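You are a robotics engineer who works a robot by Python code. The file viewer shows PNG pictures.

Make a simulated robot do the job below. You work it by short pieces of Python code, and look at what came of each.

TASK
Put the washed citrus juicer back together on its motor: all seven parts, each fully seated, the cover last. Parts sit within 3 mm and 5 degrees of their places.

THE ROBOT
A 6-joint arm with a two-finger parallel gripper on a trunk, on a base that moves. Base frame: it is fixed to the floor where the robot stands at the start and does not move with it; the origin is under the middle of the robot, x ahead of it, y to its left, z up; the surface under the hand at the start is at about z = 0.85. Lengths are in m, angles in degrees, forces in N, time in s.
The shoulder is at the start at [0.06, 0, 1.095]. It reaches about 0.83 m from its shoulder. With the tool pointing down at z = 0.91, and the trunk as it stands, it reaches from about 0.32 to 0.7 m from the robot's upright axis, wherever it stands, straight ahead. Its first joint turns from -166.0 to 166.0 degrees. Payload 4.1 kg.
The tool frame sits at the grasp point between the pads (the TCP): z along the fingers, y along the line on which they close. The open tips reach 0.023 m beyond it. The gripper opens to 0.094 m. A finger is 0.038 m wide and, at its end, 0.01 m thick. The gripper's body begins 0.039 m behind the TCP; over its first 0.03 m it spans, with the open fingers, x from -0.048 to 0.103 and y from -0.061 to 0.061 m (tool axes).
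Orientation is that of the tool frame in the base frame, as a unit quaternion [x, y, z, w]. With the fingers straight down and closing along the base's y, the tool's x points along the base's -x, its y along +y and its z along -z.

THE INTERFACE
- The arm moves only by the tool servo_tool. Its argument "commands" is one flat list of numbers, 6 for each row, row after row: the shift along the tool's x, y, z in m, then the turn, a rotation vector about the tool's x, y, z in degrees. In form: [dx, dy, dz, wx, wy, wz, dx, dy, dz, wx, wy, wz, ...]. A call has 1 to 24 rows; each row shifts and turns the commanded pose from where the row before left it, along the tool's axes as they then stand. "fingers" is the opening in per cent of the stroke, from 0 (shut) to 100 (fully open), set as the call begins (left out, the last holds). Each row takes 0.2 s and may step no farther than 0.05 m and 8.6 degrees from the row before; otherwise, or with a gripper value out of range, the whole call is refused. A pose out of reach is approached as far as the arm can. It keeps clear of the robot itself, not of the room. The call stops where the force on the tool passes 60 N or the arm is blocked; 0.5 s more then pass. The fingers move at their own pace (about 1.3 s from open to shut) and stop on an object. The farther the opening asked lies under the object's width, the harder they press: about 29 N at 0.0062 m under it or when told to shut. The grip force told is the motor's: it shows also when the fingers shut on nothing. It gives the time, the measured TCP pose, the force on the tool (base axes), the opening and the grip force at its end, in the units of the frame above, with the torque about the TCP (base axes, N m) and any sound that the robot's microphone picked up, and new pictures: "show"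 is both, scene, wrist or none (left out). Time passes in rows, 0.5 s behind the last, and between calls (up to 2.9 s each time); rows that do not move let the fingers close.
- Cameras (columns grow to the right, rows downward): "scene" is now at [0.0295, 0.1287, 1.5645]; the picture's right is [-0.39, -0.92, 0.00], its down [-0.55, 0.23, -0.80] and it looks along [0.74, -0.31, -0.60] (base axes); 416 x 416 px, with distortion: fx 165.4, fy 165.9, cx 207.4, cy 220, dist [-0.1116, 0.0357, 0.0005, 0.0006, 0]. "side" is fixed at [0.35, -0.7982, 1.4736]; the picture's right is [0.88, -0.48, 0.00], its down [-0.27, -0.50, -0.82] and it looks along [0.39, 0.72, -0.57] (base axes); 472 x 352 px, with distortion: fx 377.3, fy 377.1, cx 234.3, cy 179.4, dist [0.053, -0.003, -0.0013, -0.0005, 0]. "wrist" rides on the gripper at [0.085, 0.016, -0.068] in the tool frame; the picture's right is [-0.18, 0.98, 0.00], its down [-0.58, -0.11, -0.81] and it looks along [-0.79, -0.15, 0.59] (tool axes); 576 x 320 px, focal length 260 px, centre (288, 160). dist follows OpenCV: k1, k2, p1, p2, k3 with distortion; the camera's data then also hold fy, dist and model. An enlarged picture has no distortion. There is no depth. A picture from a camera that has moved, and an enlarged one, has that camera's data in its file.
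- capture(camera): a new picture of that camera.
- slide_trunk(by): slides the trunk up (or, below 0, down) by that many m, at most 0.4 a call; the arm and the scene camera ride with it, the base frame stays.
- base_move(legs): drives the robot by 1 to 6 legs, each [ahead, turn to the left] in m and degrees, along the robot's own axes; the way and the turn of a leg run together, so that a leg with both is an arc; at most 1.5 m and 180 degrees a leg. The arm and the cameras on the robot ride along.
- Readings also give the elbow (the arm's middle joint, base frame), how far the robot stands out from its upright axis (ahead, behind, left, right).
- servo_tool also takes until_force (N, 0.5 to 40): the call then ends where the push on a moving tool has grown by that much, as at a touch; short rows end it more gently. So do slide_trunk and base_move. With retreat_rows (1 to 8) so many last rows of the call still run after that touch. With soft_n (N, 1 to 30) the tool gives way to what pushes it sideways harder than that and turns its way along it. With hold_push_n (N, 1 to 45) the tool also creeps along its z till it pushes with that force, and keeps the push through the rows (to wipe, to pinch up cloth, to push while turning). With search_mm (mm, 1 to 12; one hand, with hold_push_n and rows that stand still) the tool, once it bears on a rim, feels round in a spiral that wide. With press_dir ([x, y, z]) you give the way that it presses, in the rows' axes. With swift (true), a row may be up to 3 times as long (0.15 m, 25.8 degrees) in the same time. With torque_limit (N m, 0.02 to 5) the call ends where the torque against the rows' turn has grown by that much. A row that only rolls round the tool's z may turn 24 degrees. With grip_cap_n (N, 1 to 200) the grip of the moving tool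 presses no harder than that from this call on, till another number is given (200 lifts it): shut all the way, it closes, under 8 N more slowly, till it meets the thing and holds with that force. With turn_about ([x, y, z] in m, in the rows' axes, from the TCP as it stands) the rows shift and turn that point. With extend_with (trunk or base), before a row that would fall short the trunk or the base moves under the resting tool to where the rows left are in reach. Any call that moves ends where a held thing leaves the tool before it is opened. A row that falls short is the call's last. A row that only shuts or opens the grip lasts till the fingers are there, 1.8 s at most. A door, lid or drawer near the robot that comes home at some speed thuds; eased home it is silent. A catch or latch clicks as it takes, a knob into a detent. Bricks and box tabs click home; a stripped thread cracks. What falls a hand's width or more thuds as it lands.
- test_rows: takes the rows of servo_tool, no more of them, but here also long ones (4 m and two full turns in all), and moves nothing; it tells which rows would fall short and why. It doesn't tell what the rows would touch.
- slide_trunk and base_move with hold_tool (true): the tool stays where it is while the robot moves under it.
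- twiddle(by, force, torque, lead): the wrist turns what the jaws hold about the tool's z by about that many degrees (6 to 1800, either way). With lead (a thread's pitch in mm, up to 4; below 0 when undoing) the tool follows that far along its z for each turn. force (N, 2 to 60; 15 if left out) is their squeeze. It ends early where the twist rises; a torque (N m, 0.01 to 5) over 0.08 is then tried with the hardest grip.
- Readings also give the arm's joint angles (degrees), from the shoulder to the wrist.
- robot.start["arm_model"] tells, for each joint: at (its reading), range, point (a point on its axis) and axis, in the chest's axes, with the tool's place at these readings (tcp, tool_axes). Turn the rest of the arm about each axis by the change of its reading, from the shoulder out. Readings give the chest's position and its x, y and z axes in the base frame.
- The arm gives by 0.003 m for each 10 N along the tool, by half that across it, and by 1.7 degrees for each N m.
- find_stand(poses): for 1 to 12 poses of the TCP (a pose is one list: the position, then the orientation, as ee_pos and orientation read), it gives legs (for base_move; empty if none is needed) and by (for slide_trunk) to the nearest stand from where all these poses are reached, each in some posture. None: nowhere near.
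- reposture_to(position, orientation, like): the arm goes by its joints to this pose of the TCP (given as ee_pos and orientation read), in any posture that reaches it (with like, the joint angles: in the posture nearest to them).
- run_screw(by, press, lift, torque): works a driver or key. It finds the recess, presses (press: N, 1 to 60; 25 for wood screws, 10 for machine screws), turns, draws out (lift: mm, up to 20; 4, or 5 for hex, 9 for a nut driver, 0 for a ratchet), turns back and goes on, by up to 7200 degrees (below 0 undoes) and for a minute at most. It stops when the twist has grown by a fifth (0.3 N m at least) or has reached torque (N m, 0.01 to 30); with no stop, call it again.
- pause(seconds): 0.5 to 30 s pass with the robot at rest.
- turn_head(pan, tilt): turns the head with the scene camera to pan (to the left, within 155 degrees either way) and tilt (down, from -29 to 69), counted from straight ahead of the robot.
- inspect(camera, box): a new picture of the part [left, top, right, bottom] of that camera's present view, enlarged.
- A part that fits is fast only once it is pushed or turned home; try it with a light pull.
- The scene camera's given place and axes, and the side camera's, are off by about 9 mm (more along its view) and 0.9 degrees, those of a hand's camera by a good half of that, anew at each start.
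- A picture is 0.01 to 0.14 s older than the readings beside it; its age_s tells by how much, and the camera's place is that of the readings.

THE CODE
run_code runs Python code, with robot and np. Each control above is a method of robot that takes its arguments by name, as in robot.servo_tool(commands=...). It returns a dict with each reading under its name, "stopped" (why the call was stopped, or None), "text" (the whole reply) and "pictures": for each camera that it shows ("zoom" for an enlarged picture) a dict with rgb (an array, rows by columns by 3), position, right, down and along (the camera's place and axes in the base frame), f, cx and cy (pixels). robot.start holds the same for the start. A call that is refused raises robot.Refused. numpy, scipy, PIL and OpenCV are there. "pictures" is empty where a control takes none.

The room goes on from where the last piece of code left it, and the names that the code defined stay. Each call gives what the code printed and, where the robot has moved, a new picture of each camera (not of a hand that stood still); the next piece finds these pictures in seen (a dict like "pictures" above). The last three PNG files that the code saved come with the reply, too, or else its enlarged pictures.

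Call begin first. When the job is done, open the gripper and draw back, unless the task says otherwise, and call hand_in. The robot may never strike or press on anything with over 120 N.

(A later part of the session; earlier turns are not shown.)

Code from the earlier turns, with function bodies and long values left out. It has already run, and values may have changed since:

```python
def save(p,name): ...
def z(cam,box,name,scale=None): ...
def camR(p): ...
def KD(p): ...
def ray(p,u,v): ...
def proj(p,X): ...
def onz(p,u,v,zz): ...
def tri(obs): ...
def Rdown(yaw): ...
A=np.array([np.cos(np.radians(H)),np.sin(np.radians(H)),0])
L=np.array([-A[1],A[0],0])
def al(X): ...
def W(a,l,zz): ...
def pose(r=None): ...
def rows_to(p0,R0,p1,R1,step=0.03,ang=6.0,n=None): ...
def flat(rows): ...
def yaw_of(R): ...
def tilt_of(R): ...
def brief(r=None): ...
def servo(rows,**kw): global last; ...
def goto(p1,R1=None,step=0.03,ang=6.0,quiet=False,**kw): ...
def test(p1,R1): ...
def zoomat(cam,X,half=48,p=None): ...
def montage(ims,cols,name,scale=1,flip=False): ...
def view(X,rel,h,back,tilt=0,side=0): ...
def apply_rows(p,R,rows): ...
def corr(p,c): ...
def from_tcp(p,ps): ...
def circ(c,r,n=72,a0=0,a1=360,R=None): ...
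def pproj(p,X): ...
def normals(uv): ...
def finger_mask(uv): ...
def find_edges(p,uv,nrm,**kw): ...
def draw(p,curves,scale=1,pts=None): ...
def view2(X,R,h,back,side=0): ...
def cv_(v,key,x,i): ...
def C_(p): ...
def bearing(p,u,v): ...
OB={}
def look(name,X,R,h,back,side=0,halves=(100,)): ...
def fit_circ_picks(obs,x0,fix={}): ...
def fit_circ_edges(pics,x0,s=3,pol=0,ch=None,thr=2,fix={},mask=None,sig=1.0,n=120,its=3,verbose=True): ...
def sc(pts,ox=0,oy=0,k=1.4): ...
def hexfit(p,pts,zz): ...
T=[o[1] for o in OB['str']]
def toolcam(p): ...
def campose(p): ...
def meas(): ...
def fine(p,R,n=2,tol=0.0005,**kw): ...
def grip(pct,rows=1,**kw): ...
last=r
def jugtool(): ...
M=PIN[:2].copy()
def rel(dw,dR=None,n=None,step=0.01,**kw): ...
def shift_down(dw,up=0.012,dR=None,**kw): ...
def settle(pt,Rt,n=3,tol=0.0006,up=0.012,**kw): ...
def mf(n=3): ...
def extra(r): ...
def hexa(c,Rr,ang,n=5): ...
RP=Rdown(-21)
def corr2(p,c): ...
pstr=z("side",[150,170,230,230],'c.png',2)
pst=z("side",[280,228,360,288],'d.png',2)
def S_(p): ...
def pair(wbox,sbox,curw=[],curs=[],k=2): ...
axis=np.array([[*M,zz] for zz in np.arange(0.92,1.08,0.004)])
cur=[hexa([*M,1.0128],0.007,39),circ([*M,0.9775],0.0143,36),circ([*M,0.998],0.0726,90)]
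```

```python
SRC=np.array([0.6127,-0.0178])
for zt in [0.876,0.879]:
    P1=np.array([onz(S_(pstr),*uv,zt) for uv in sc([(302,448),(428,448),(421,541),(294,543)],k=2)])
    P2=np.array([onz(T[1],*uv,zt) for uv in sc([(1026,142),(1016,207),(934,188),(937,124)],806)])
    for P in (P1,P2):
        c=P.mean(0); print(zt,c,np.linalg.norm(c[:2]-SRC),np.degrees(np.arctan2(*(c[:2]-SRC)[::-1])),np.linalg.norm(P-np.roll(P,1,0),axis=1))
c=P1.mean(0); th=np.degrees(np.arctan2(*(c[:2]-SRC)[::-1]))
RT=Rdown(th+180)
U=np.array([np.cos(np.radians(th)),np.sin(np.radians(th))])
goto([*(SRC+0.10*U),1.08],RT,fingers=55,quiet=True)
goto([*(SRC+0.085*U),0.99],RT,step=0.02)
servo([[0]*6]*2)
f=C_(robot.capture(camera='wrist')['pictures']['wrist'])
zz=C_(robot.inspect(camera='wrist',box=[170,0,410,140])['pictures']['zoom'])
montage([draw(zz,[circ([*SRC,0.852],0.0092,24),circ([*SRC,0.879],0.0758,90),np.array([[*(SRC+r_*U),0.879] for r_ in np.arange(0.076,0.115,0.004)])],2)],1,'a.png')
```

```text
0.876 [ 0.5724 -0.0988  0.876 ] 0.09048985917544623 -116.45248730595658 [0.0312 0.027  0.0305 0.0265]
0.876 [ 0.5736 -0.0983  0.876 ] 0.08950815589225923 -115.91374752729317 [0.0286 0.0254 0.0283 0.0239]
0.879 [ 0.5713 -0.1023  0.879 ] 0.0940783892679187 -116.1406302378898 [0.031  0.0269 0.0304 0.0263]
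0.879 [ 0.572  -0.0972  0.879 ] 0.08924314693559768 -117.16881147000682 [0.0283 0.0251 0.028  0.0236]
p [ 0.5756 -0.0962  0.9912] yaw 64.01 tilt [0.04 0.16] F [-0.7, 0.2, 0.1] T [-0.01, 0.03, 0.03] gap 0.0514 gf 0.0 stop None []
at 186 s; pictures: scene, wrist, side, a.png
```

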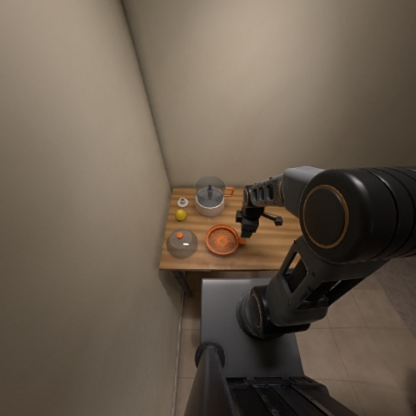

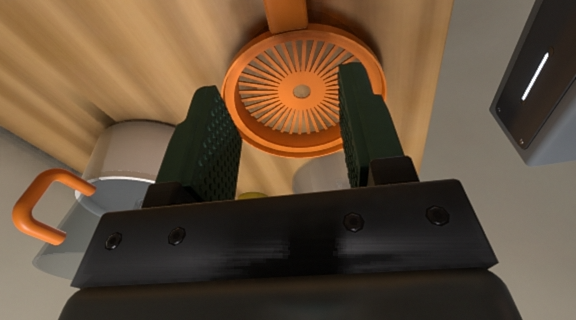

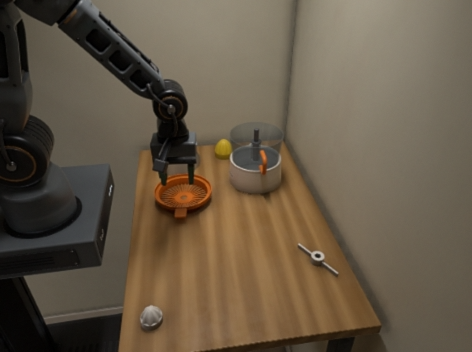

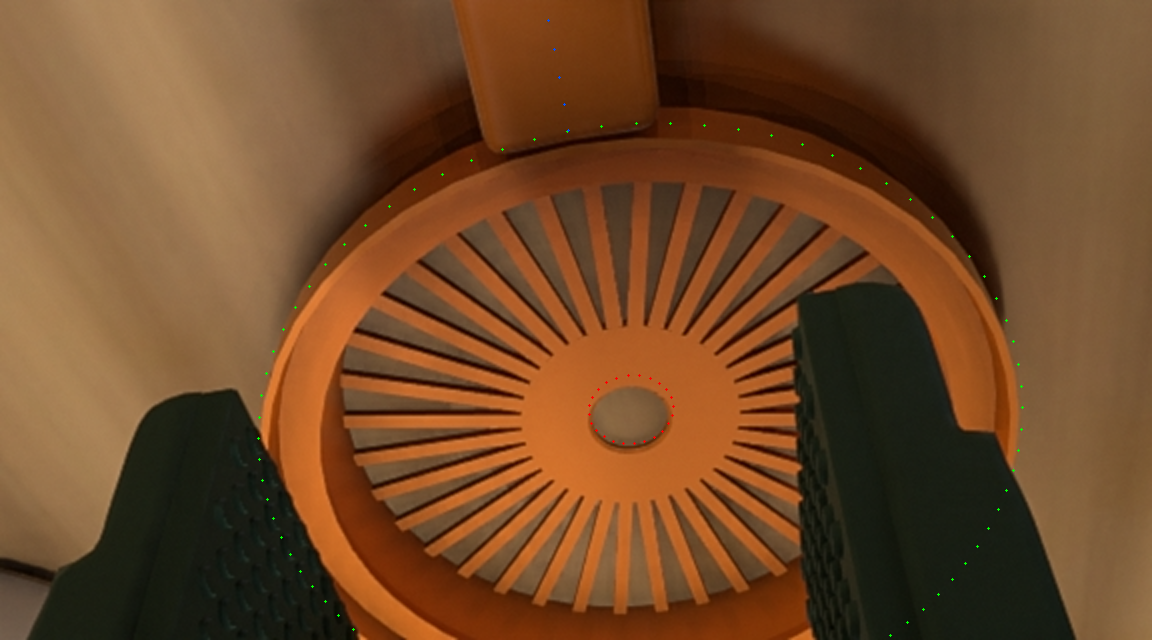

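```python
c,e=fit_circ_picks([(zz,sc([(261,420),(1018,420),(660,138),(400,222),(900,205),(560,150)],k=2))],[*SRC,0.879,0.0758],fix={2:0.879}); print(c,e)
c2,e=fit_circ_picks([(zz,sc([(587,420),(672,420),(630,386),(630,455)],k=2))],[*SRC,0.852,0.009],fix={2:0.852}); print(c2,e)
for a,b in [((455,0),(484,140)),((651,0),(658,110))]:
    Pa,Pb=onz(zz,a[0]/2,a[1]/2,0.876),onz(zz,b[0]/2,b[1]/2,0.876); d=Pa-Pb; print(Pa,Pb,np.degrees(np.arctan2(d[1],d[0])), np.cross([*U,0],Pa-[*c[:2],0])[2])
SRC2=c[:2]
G=np.array([*(SRC2+0.098*U),0.889])
goto(G+[0,0,0.05],RT,step=0.015)
f=settle(G+[0,0,0.03],RT,n=2)
rel([0,0,-0.03],step=0.005,until_force=4); print(extra(last)); brief()
z("side",[150,165,230,235],'b.png',2)
pt=toolcam(robot.inspect(camera='wrist',box=[130,20,450,200])['pictures']['zoom'])
montage([draw(pt,[circ([-0.098,0,0.010],0.0758,90),circ([-0.098,0,0.037],0.0092,24),np.array([[x_,y_,0.012] for x_ in np.arange(-0.022,0.012,0.003) for y_ in (-0.0135,0.0135)])],2)],1,'a.png')
```

```text
[ 0.6141 -0.0156  0.879   0.0759] [ 0.4 -0.3  0.2 -0.8  0.4 -0. ]
[ 0.6147 -0.0156  0.852   0.0094] [-0. -0.  0.  0.]
[ 0.5821 -0.1097  0.876 ] [ 0.5917 -0.0916  0.876 ] -118.13417902408104 0.012686579703841797
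[ 0.5594 -0.0928  0.876 ] [ 0.5672 -0.079   0.876 ] -119.46196215601506 -0.015100058463455343
p [ 0.5706 -0.1041  0.9391] yaw 63.50 tilt [-0.12  0.19] F [0.1, -0.4, 0.0] T [-0.03, -0.04, 0.01] gap 0.0514 gf 0.0 stop None []
 settle err al [ 0.3 -1.3 20.2] deg [ 0.2   0.05 -0.37]
 settle err al [2.5 0.8 1.3] deg [-0.26  0.22  0.11]
 settle err al [ 0.8  0.2 -1.2] deg [-0.18  0.12  0.11]
[]
p [ 0.5712 -0.1016  0.8867] yaw 64.01 tilt [-0.19 -0.12] F [-0.6, 0.7, 0.2] T [0.01, -0.03, 0.0] gap 0.0514 gf 0.0 stop None []
at 192 s; pictures: scene, wrist, side, b.png, a.png
```

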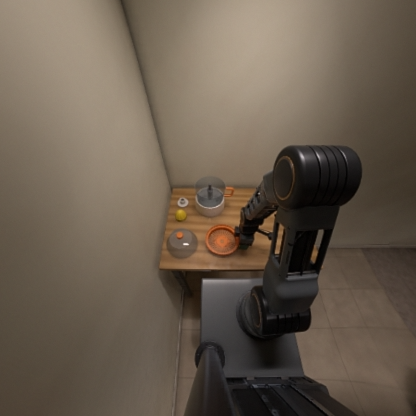

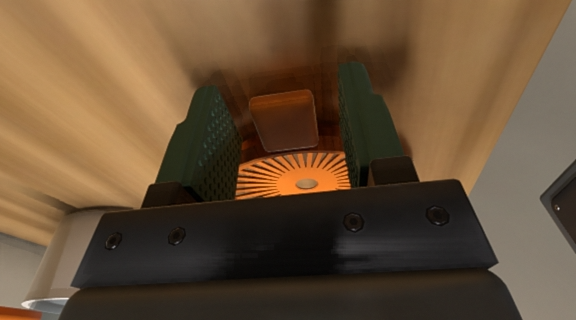

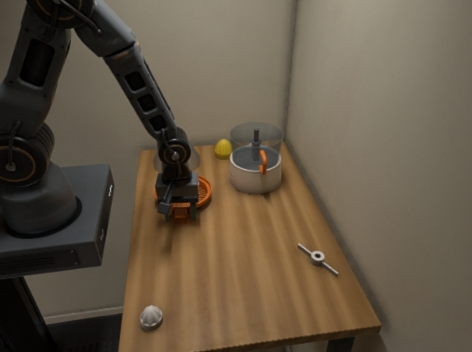

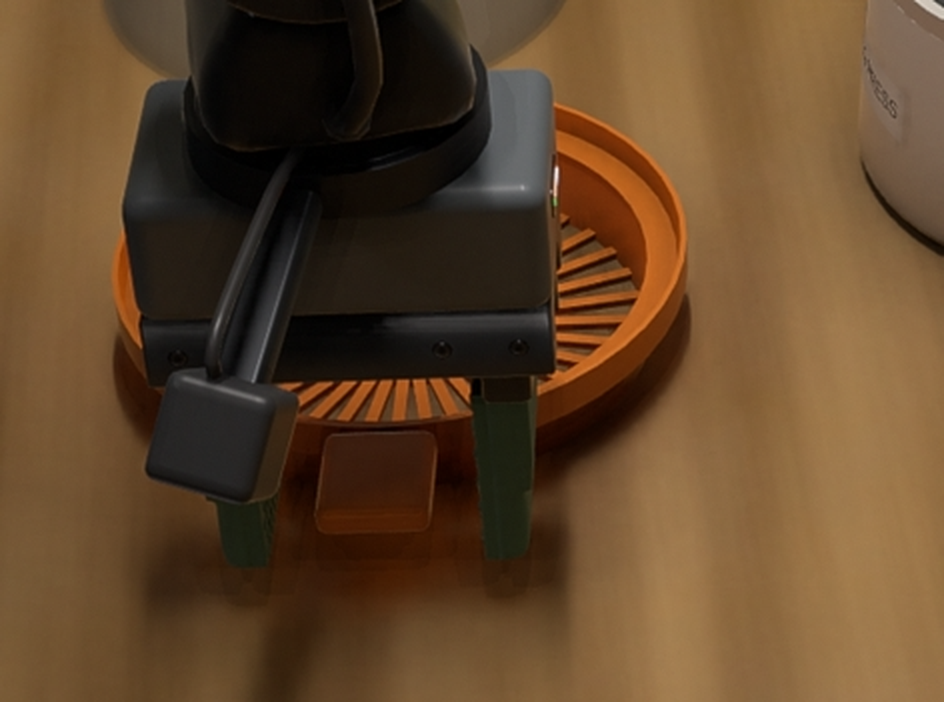

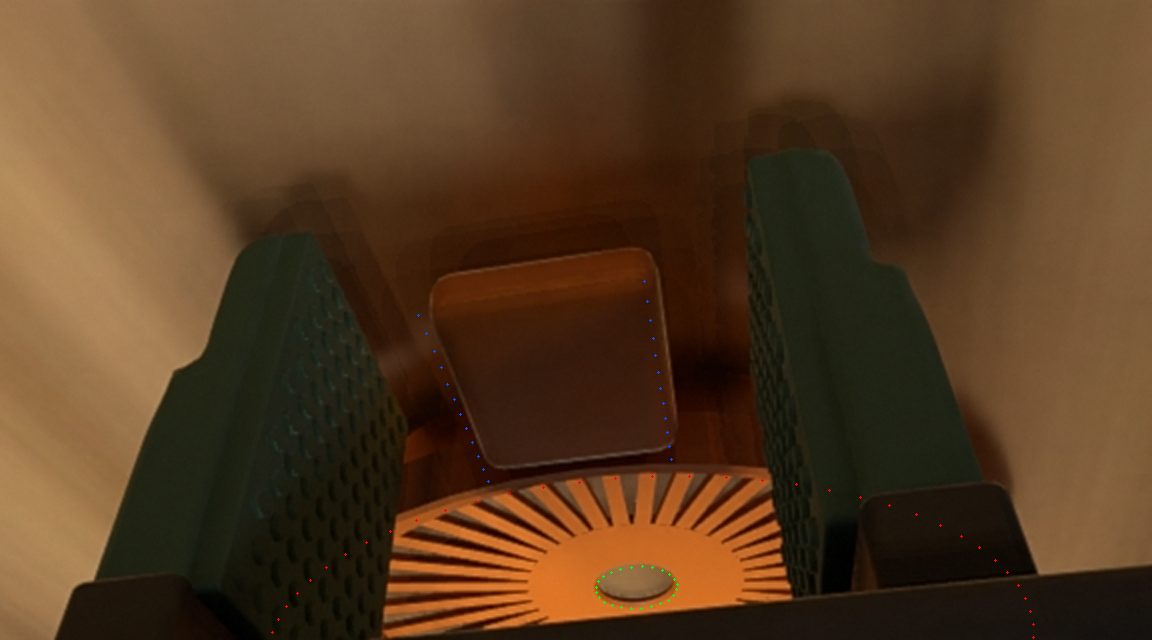

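```python
servo([[0.0005,0.0015,0,0,0,0],[0]*6]); brief()
grip(0,rows=1,grip_cap_n=30); mf()
box=[130,20,450,200]
pa1=toolcam(robot.inspect(camera='wrist',box=box)['pictures']['zoom']); hg=pose()[0][2]
rel([0,0,0.03],step=0.006); mf()
pa2=toolcam(robot.inspect(camera='wrist',box=box)['pictures']['zoom'])
cur=[circ([-0.097,0,hg-0.879],0.0758,90),circ([-0.097,0,hg-0.852],0.0092,24)]
montage([draw(pa1,cur,1.5),draw(pa2,cur,1.5)],2,'a.png')
```

```text
p [ 0.5679 -0.1017  0.8875] yaw 64.01 tilt [-0.19 -0.12] F [-0.7, 0.7, 0.4] T [0.0, 0.0, 0.02] gap 0.0514 gf 0.0 stop None []
p [ 0.568  -0.1016  0.8874] yaw 63.85 tilt [-0.17 -0.38] F [-0.1, 0.5, 0.6] T [-0.01, 0.01, 0.0] gap 0.027 gf 28.3 stop None []
  al [569.3  93.8 887.4] yaw 64.0 F(a,l,z) [0.  0.1 0.4] T(a,l,z) [-0.01  0.03 -0.01] gap 0.027 []
  al [571.  93. 917.] yaw 64.0 F(a,l,z) [ 0.2 -0.2 -0.6] T(a,l,z) [-0.04  0.01  0.02] gap 0.027 []
at 197 s; pictures: scene, wrist, side, a.png
```

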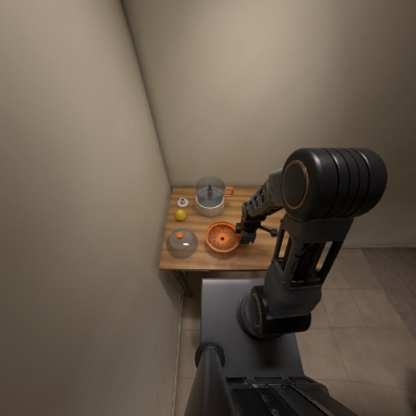

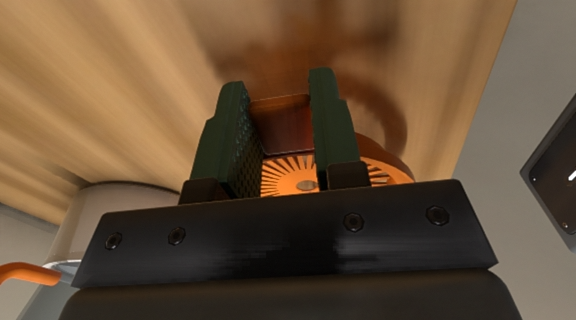

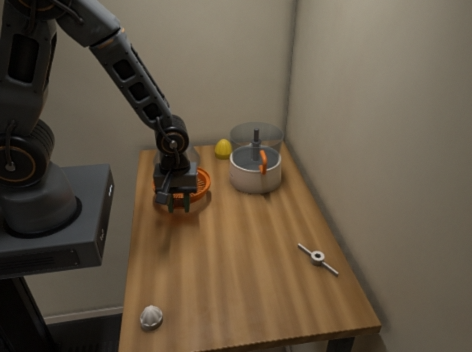

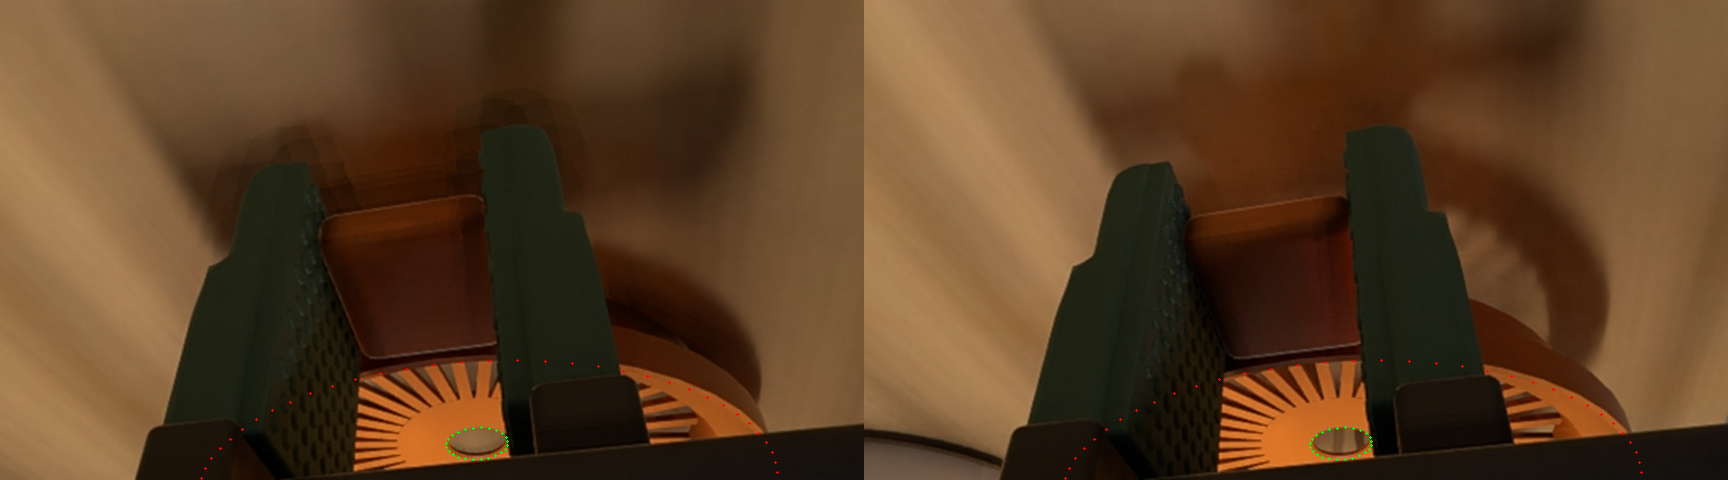

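```python
RT2=Rdown(69.5)
JC=M+np.array([-0.0003,0.0])
G2=np.array([*JC,0])+RT2.apply([0.097,0,0])
p,R=pose()
goto([p[0],p[1],1.09],RT,step=0.025,quiet=True)
goto([G2[0],G2[1],1.09],RT2,step=0.02)
f=settle([G2[0],G2[1],1.062],RT2,n=2)
axis=np.array([[*M,zz] for zz in np.arange(0.92,1.08,0.004)])
pw,psd=pair([250,145,346,199],[215,92,295,152],[axis],[axis])
psc=z("scene",[175,150,245,220],'c.png',2)
```

```text
p [ 0.7923 -0.1261  1.0883] yaw 69.22 tilt [ 0.22 -0.12] F [0.7, -0.4, -0.1] T [-0.07, 0.02, 0.02] gap 0.027 gf 28.3 stop None []
 settle err al [ 0.2  0.2 26.4] deg [-0.18 -0.22 -0.26]
 settle err al [ 0.2 -2.1  0.2] deg [-0.25 -0.28 -0.22]
 settle err al [-0.2  2.1  0.3] deg [ 0.37  0.11 -0.18]
at 205 s; pictures: scene, wrist, side, a.png, b.png, c.png
```

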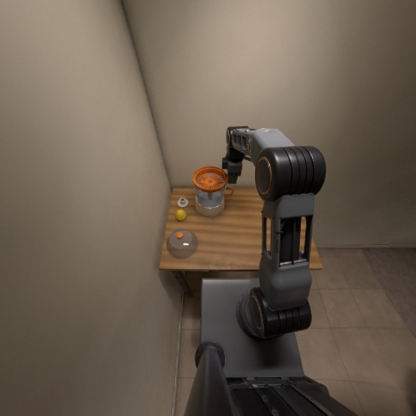

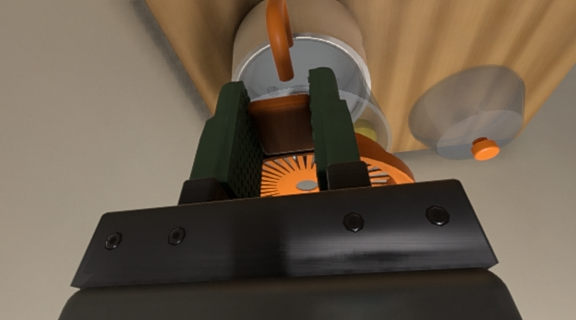

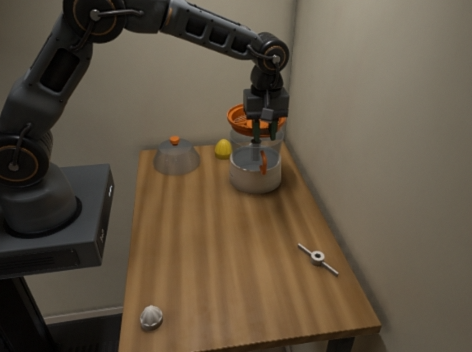

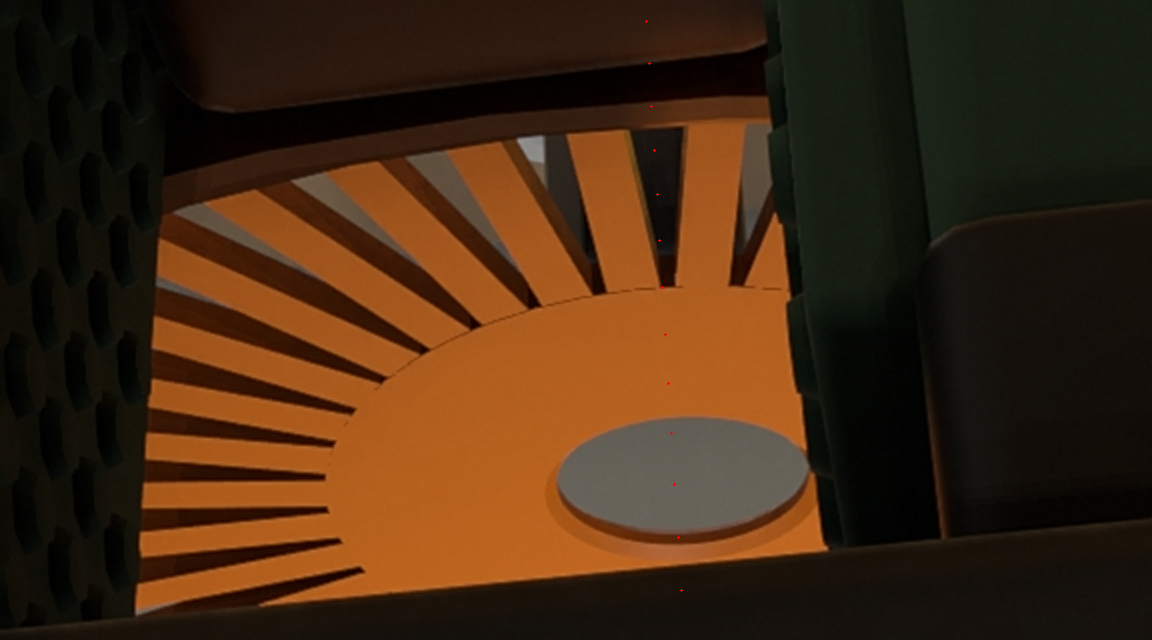

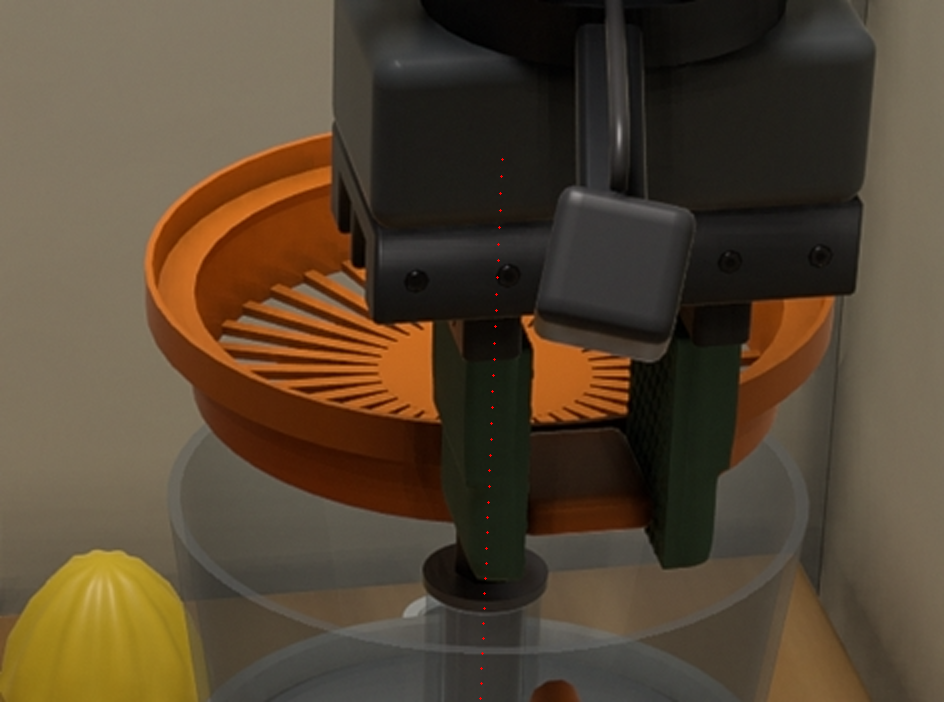

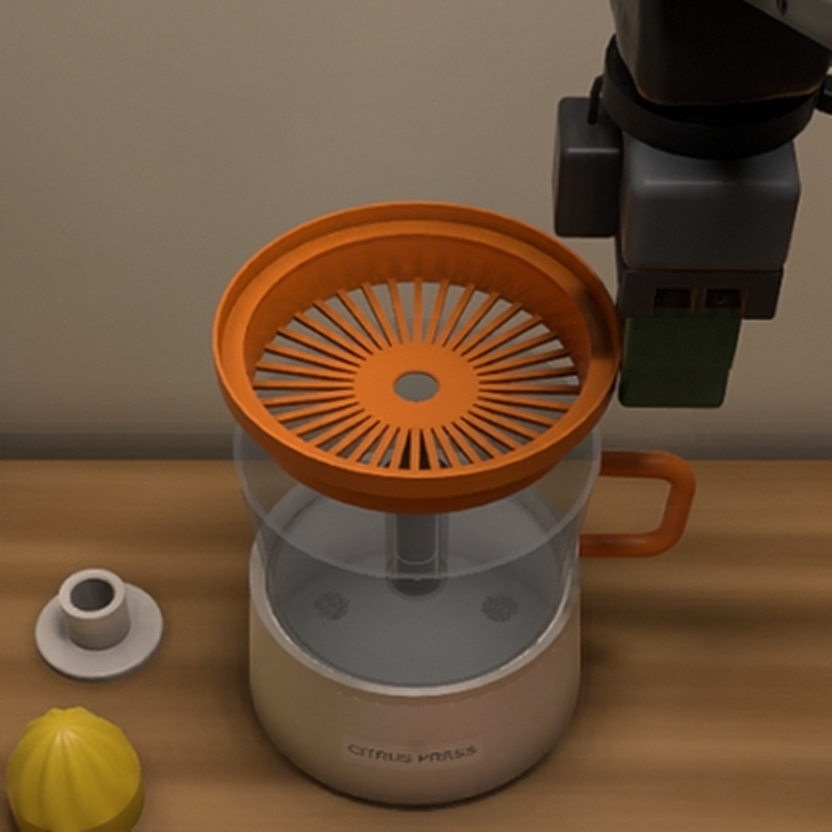

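```python
rel(0.0013*A+[0,0,-0.006],step=0.003); 
rel([0,0,-0.012],step=0.002,until_force=3); print(extra(last)); mf()
pw,psd=pair([250,145,346,199],[215,102,295,162],[axis],[axis])
psc=z("scene",[175,155,245,225],'c.png',2)
```

```text
[]
  al [ 787.8  146.2 1044.5] yaw 69.2 F(a,l,z) [ 0.3  0.3 -0.2] T(a,l,z) [-0.04  0.04  0.02] gap 0.027 []
at 208 s; pictures: scene, wrist, side, a.png, b.png, c.png
```

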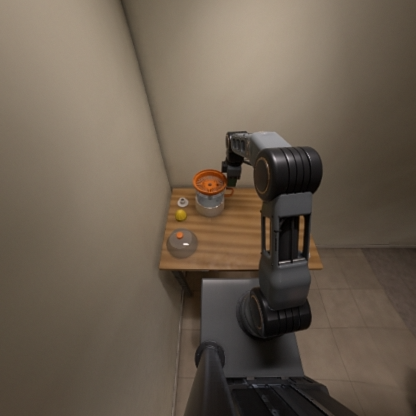

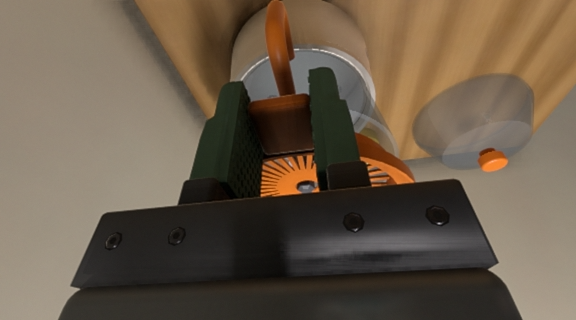

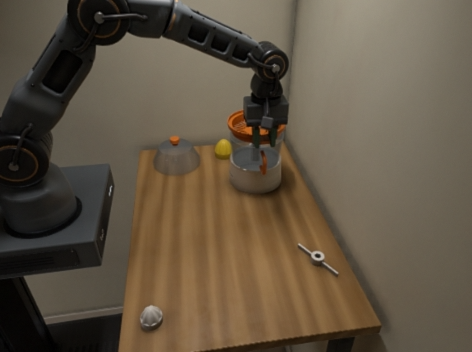

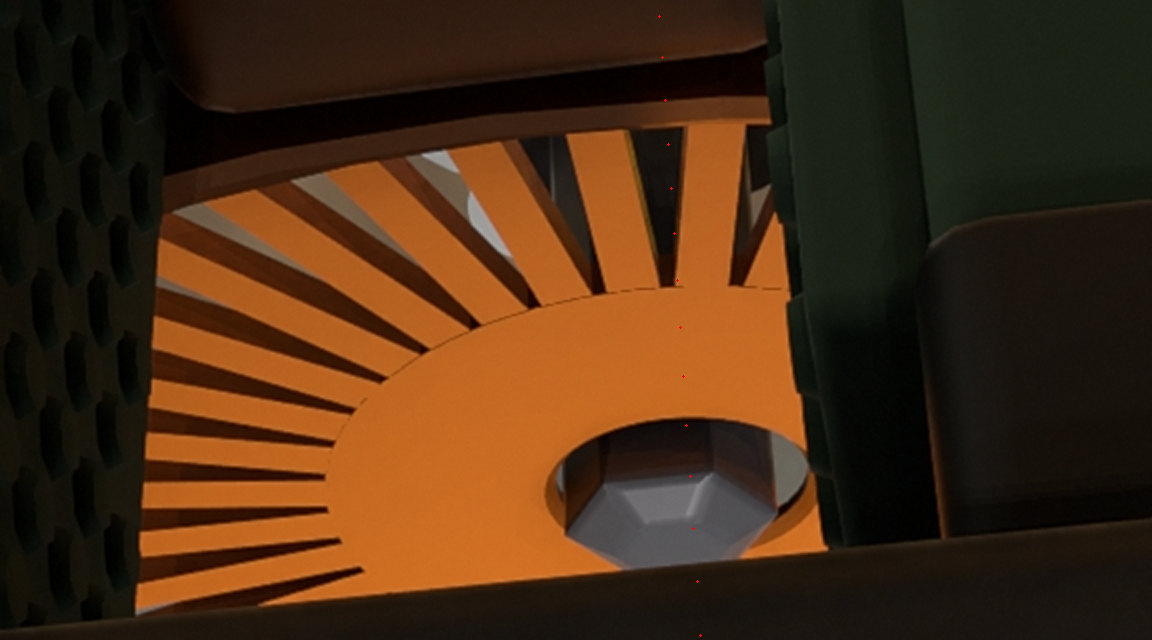

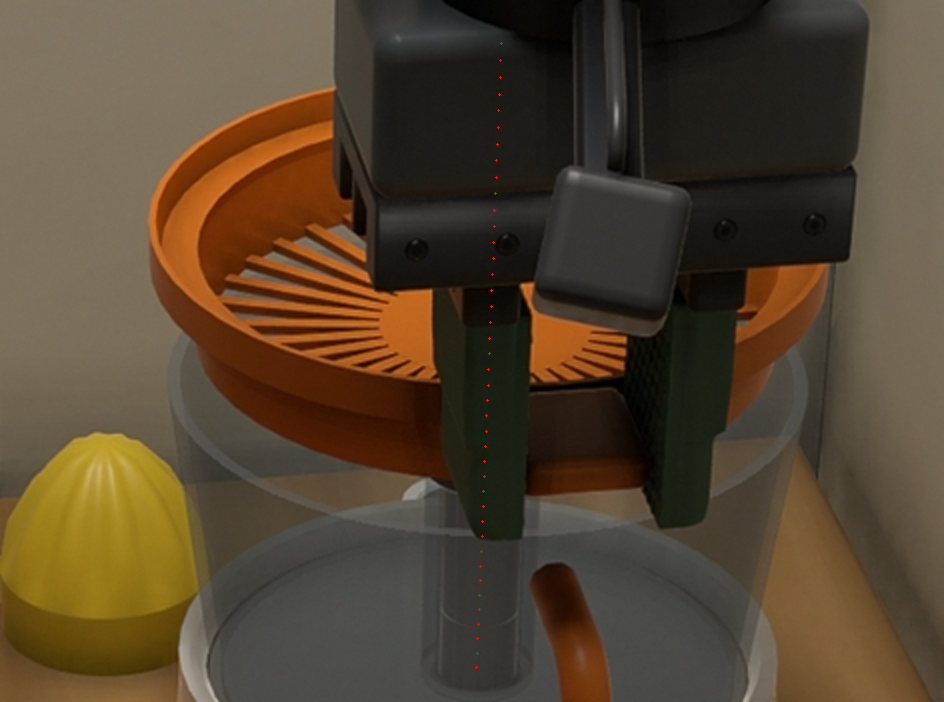

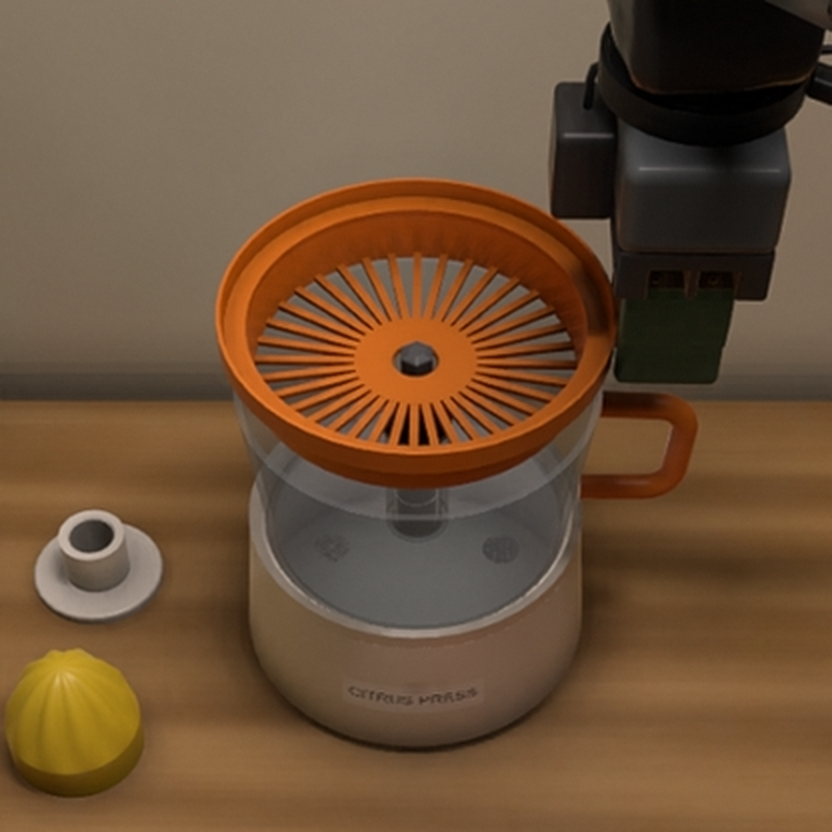

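```python
rel(0.0009*A+[0,0,-0.014],step=0.002,until_force=3); print(extra(last)); mf()
rel([0,0,-0.018],step=0.0015,until_force=2.5); print(extra(last)); mf()
pw,psd=pair([250,145,346,199],[215,110,295,170],[axis],[axis])
psc=z("scene",[175,155,245,225],'c.png',2)
```

```text
[]
  al [ 787.9  146.8 1030.3] yaw 69.2 F(a,l,z) [-0.1 -0.2 -0.6] T(a,l,z) [-0.02  0.02  0.  ] gap 0.027 []
["stopped in row 13: the force on the tool changed by as much as was asked; the commanded pose now lies on the row's line, as far along as the tool got"]
  al [ 788.   147.7 1015.5] yaw 69.2 F(a,l,z) [ 0.2 -0.   0.7] T(a,l,z) [ 0.   -0.04 -0.01] gap 0.027 []
at 214 s; pictures: scene, wrist, side, a.png, b.png, c.png
```

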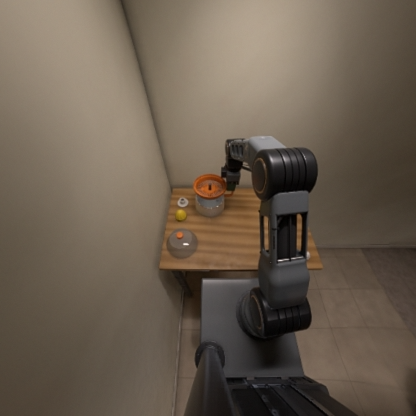

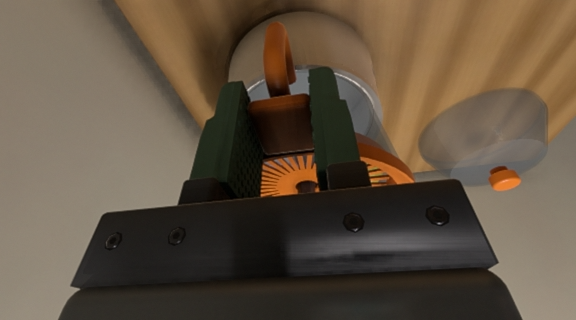

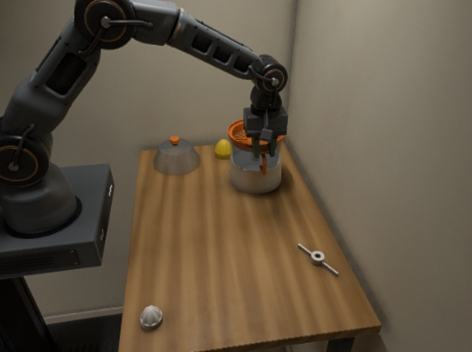

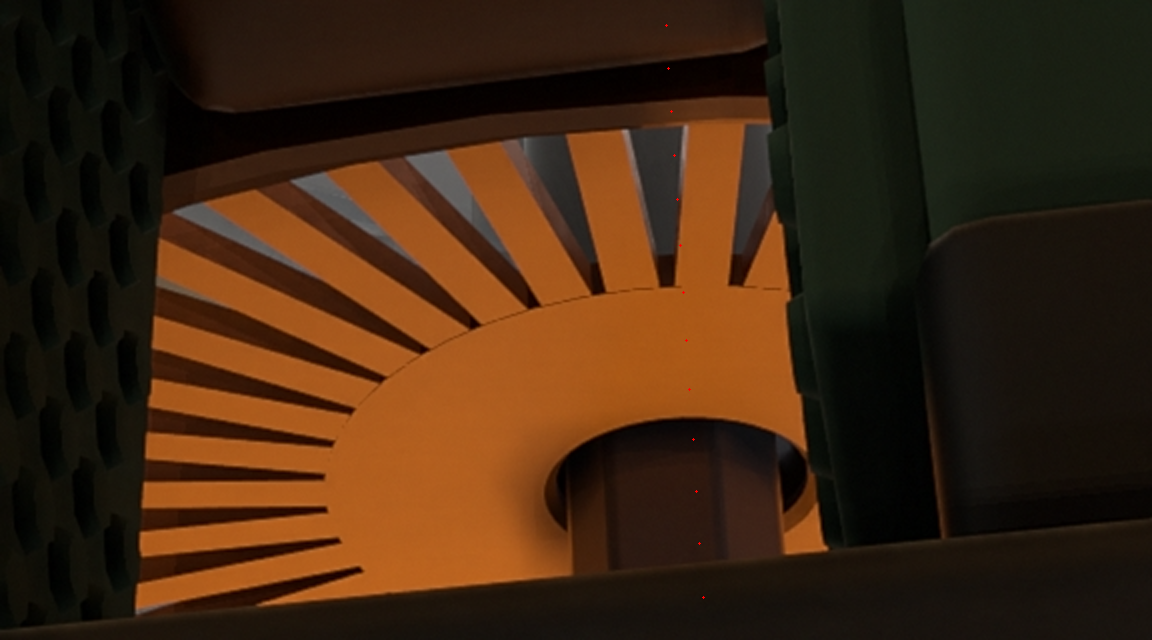

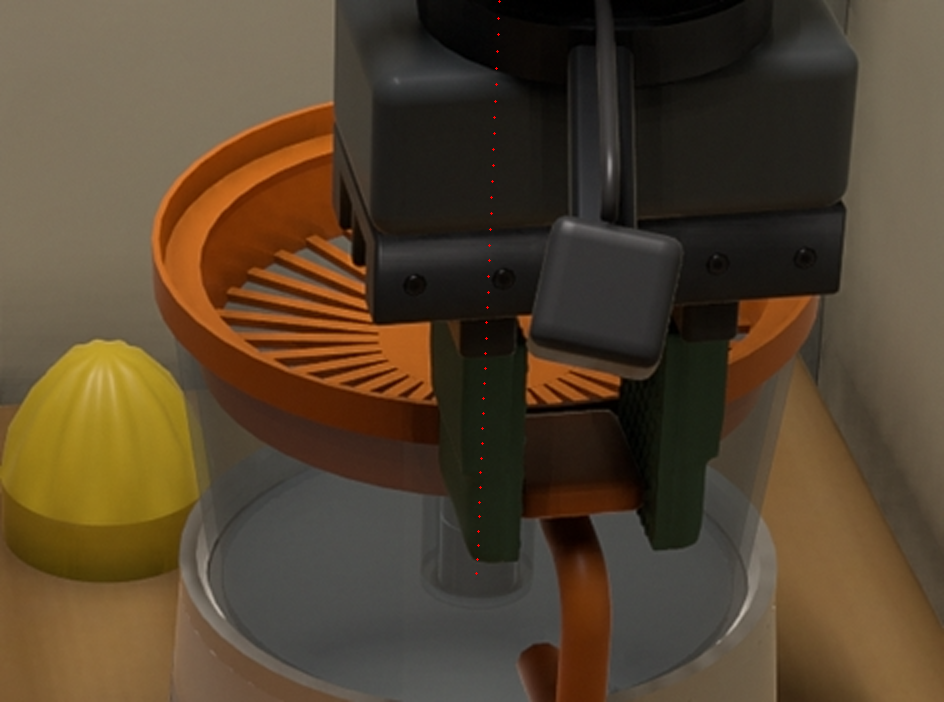

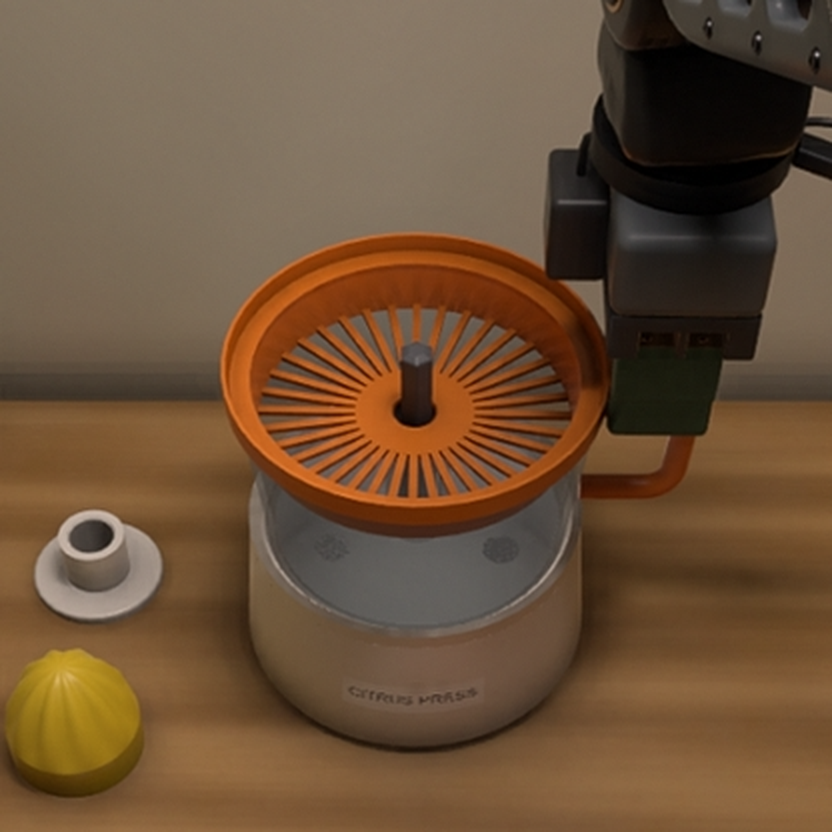

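```python
grip(55,rows=2)
servo([[0.006,0,0,0,0,0],[0.004,0,-0.01,0,0,0],[0,0,-0.02,0,0,0],[0,0,-0.02,0,0,0],[0,0,-0.02,0,0,0]]); brief()
psd=S_(z("side",[215,105,295,165],'b.png',2))
look('m3',[*M,1.0],Rdown(70),0.10,0.06,halves=(140,56))
look('m3',[*M,1.0],RP,0.10,0.06,halves=(140,56))
cur=[hexa([*M,1.0135],0.007,39),circ([*M,0.980],0.0092,36),circ([*M,1.007],0.0758,90)]
montage([draw(k,cur,1.5) for o in OB['m3'] for k in o[1:]],2,'a.png')
```

```text
p [ 0.7921 -0.1237  1.0154] yaw 69.89 tilt [-0.07  0.51] F [-0.8, -0.1, 0.3] T [-0.02, 0.0, 0.0] gap 0.052 gf 0.2 stop None []
p [ 0.7892 -0.1315  1.0855] yaw 69.89 tilt [-0.07  0.51] F [1.0, -0.6, 1.1] T [-0.01, 0.01, 0.0] gap 0.052 gf 0.1 stop None []
p [ 0.8069 -0.0942  1.098 ] yaw 69.80 tilt [-0.25 -0.04] F [-0.1, -0.4, 0.0] T [0.03, 0.02, 0.01] gap 0.052 gf 0.2 stop None []
p [ 0.7685 -0.0129  1.1025] yaw -20.87 tilt [-0.02 -0.11] F [0.3, 1.0, 0.0] T [0.0, -0.04, 0.0] gap 0.052 gf 0.1 stop None []
at 223 s; pictures: scene, wrist, side, b.png, a.png
```

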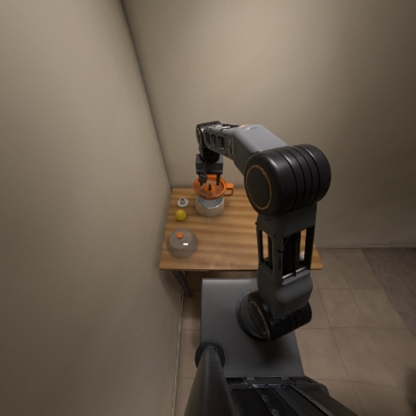

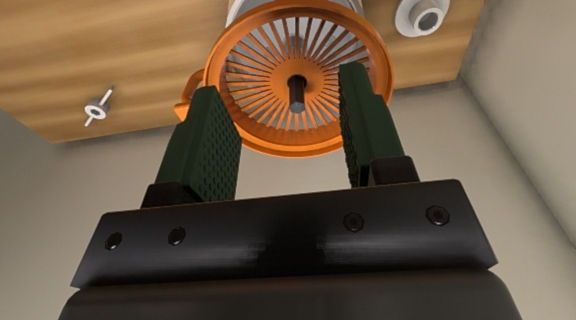

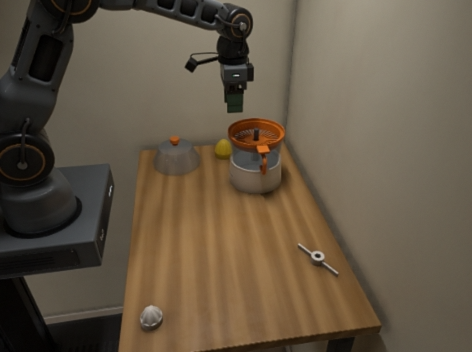

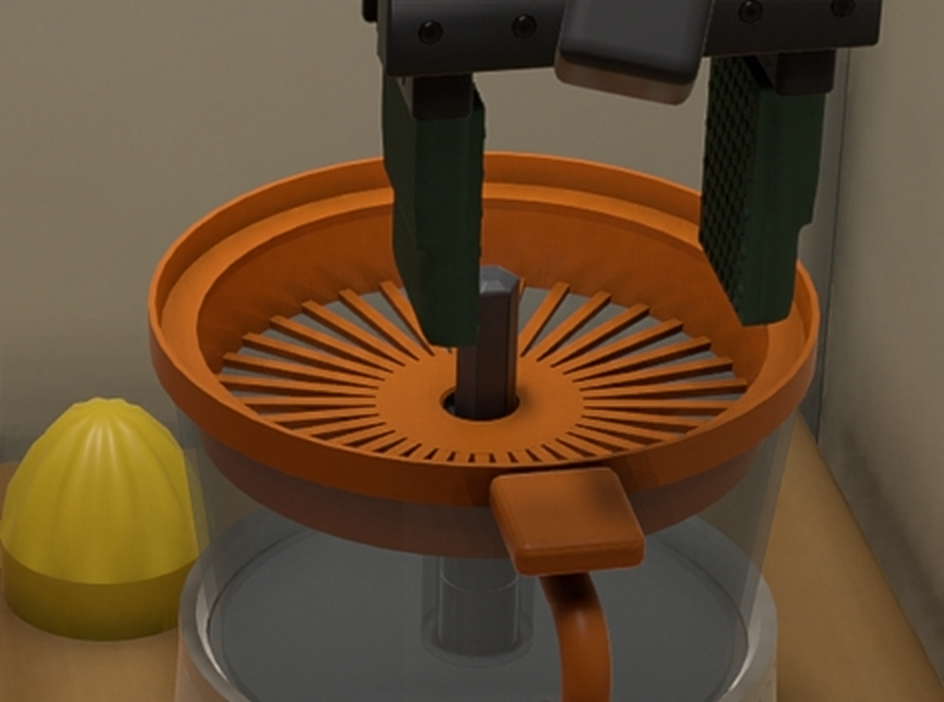

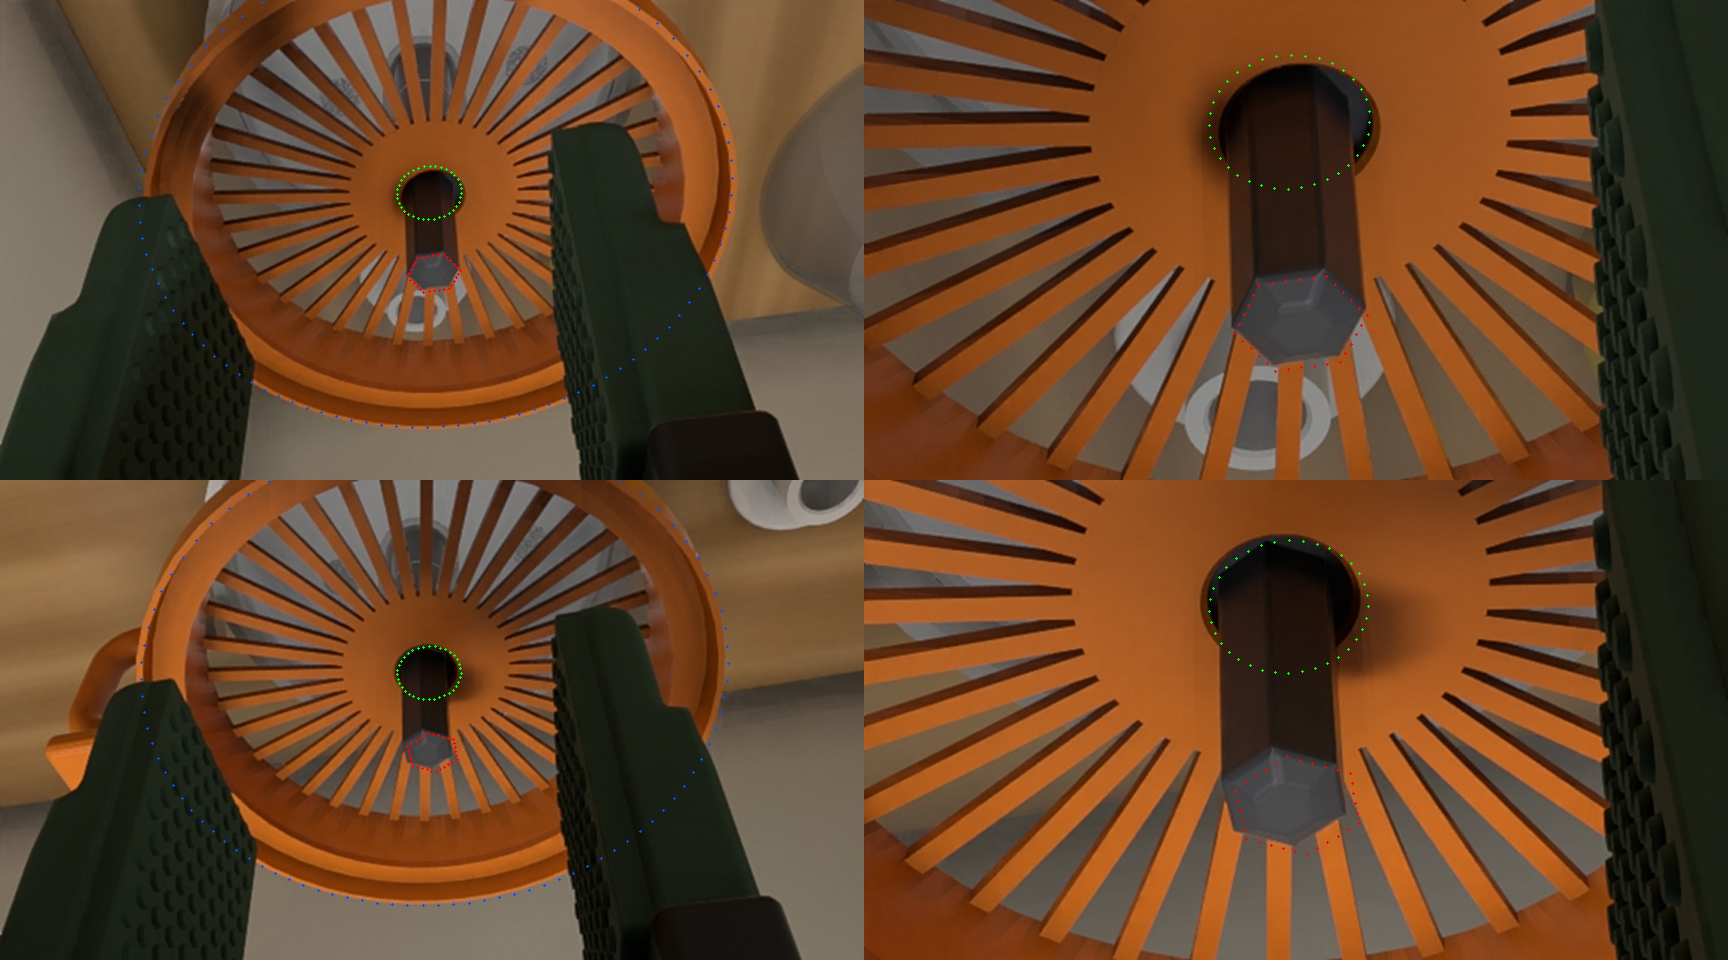

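```python
e1,e2=onz(S_(pst),226/2,186/2,0.860),onz(S_(pst),678/2,528/2,0.860); d=e2-e1; print(e1,e2,np.linalg.norm(d),np.degrees(np.arctan2(d[1],d[0])))
STC=np.array([0.7819,-0.3712]); RST=Rdown(-84.7)
goto([0.74,-0.2,1.10],Rdown(-50),fingers=52,quiet=True)
goto([*STC,0.97]+RST.apply([0.025,0,0]),RST,step=0.02,until_force=6)
servo([[0]*6]*2)
f=C_(robot.capture(camera='wrist')['pictures']['wrist'])
zz=C_(zoomat('wrist',[*STC,0.868],64,f))
montage([draw(zz,[hexa([*STC,0.870],0.0075,5.3),circ([*STC,0.870],0.0139,36)],2)],1,'a.png')
```

```text
[ 0.7741 -0.3148  0.86  ] [ 0.7936 -0.4239  0.86  ] 0.1107613351809399 -79.87316371739884
p [ 0.7813 -0.3444  0.9675] yaw -84.73 tilt [ 0.01 -0.16] F [0.0, 0.0, -0.6] T [-0.01, -0.01, 0.01] gap 0.0489 gf 0.1 stop None []
at 233 s; pictures: scene, wrist, side, a.png
```

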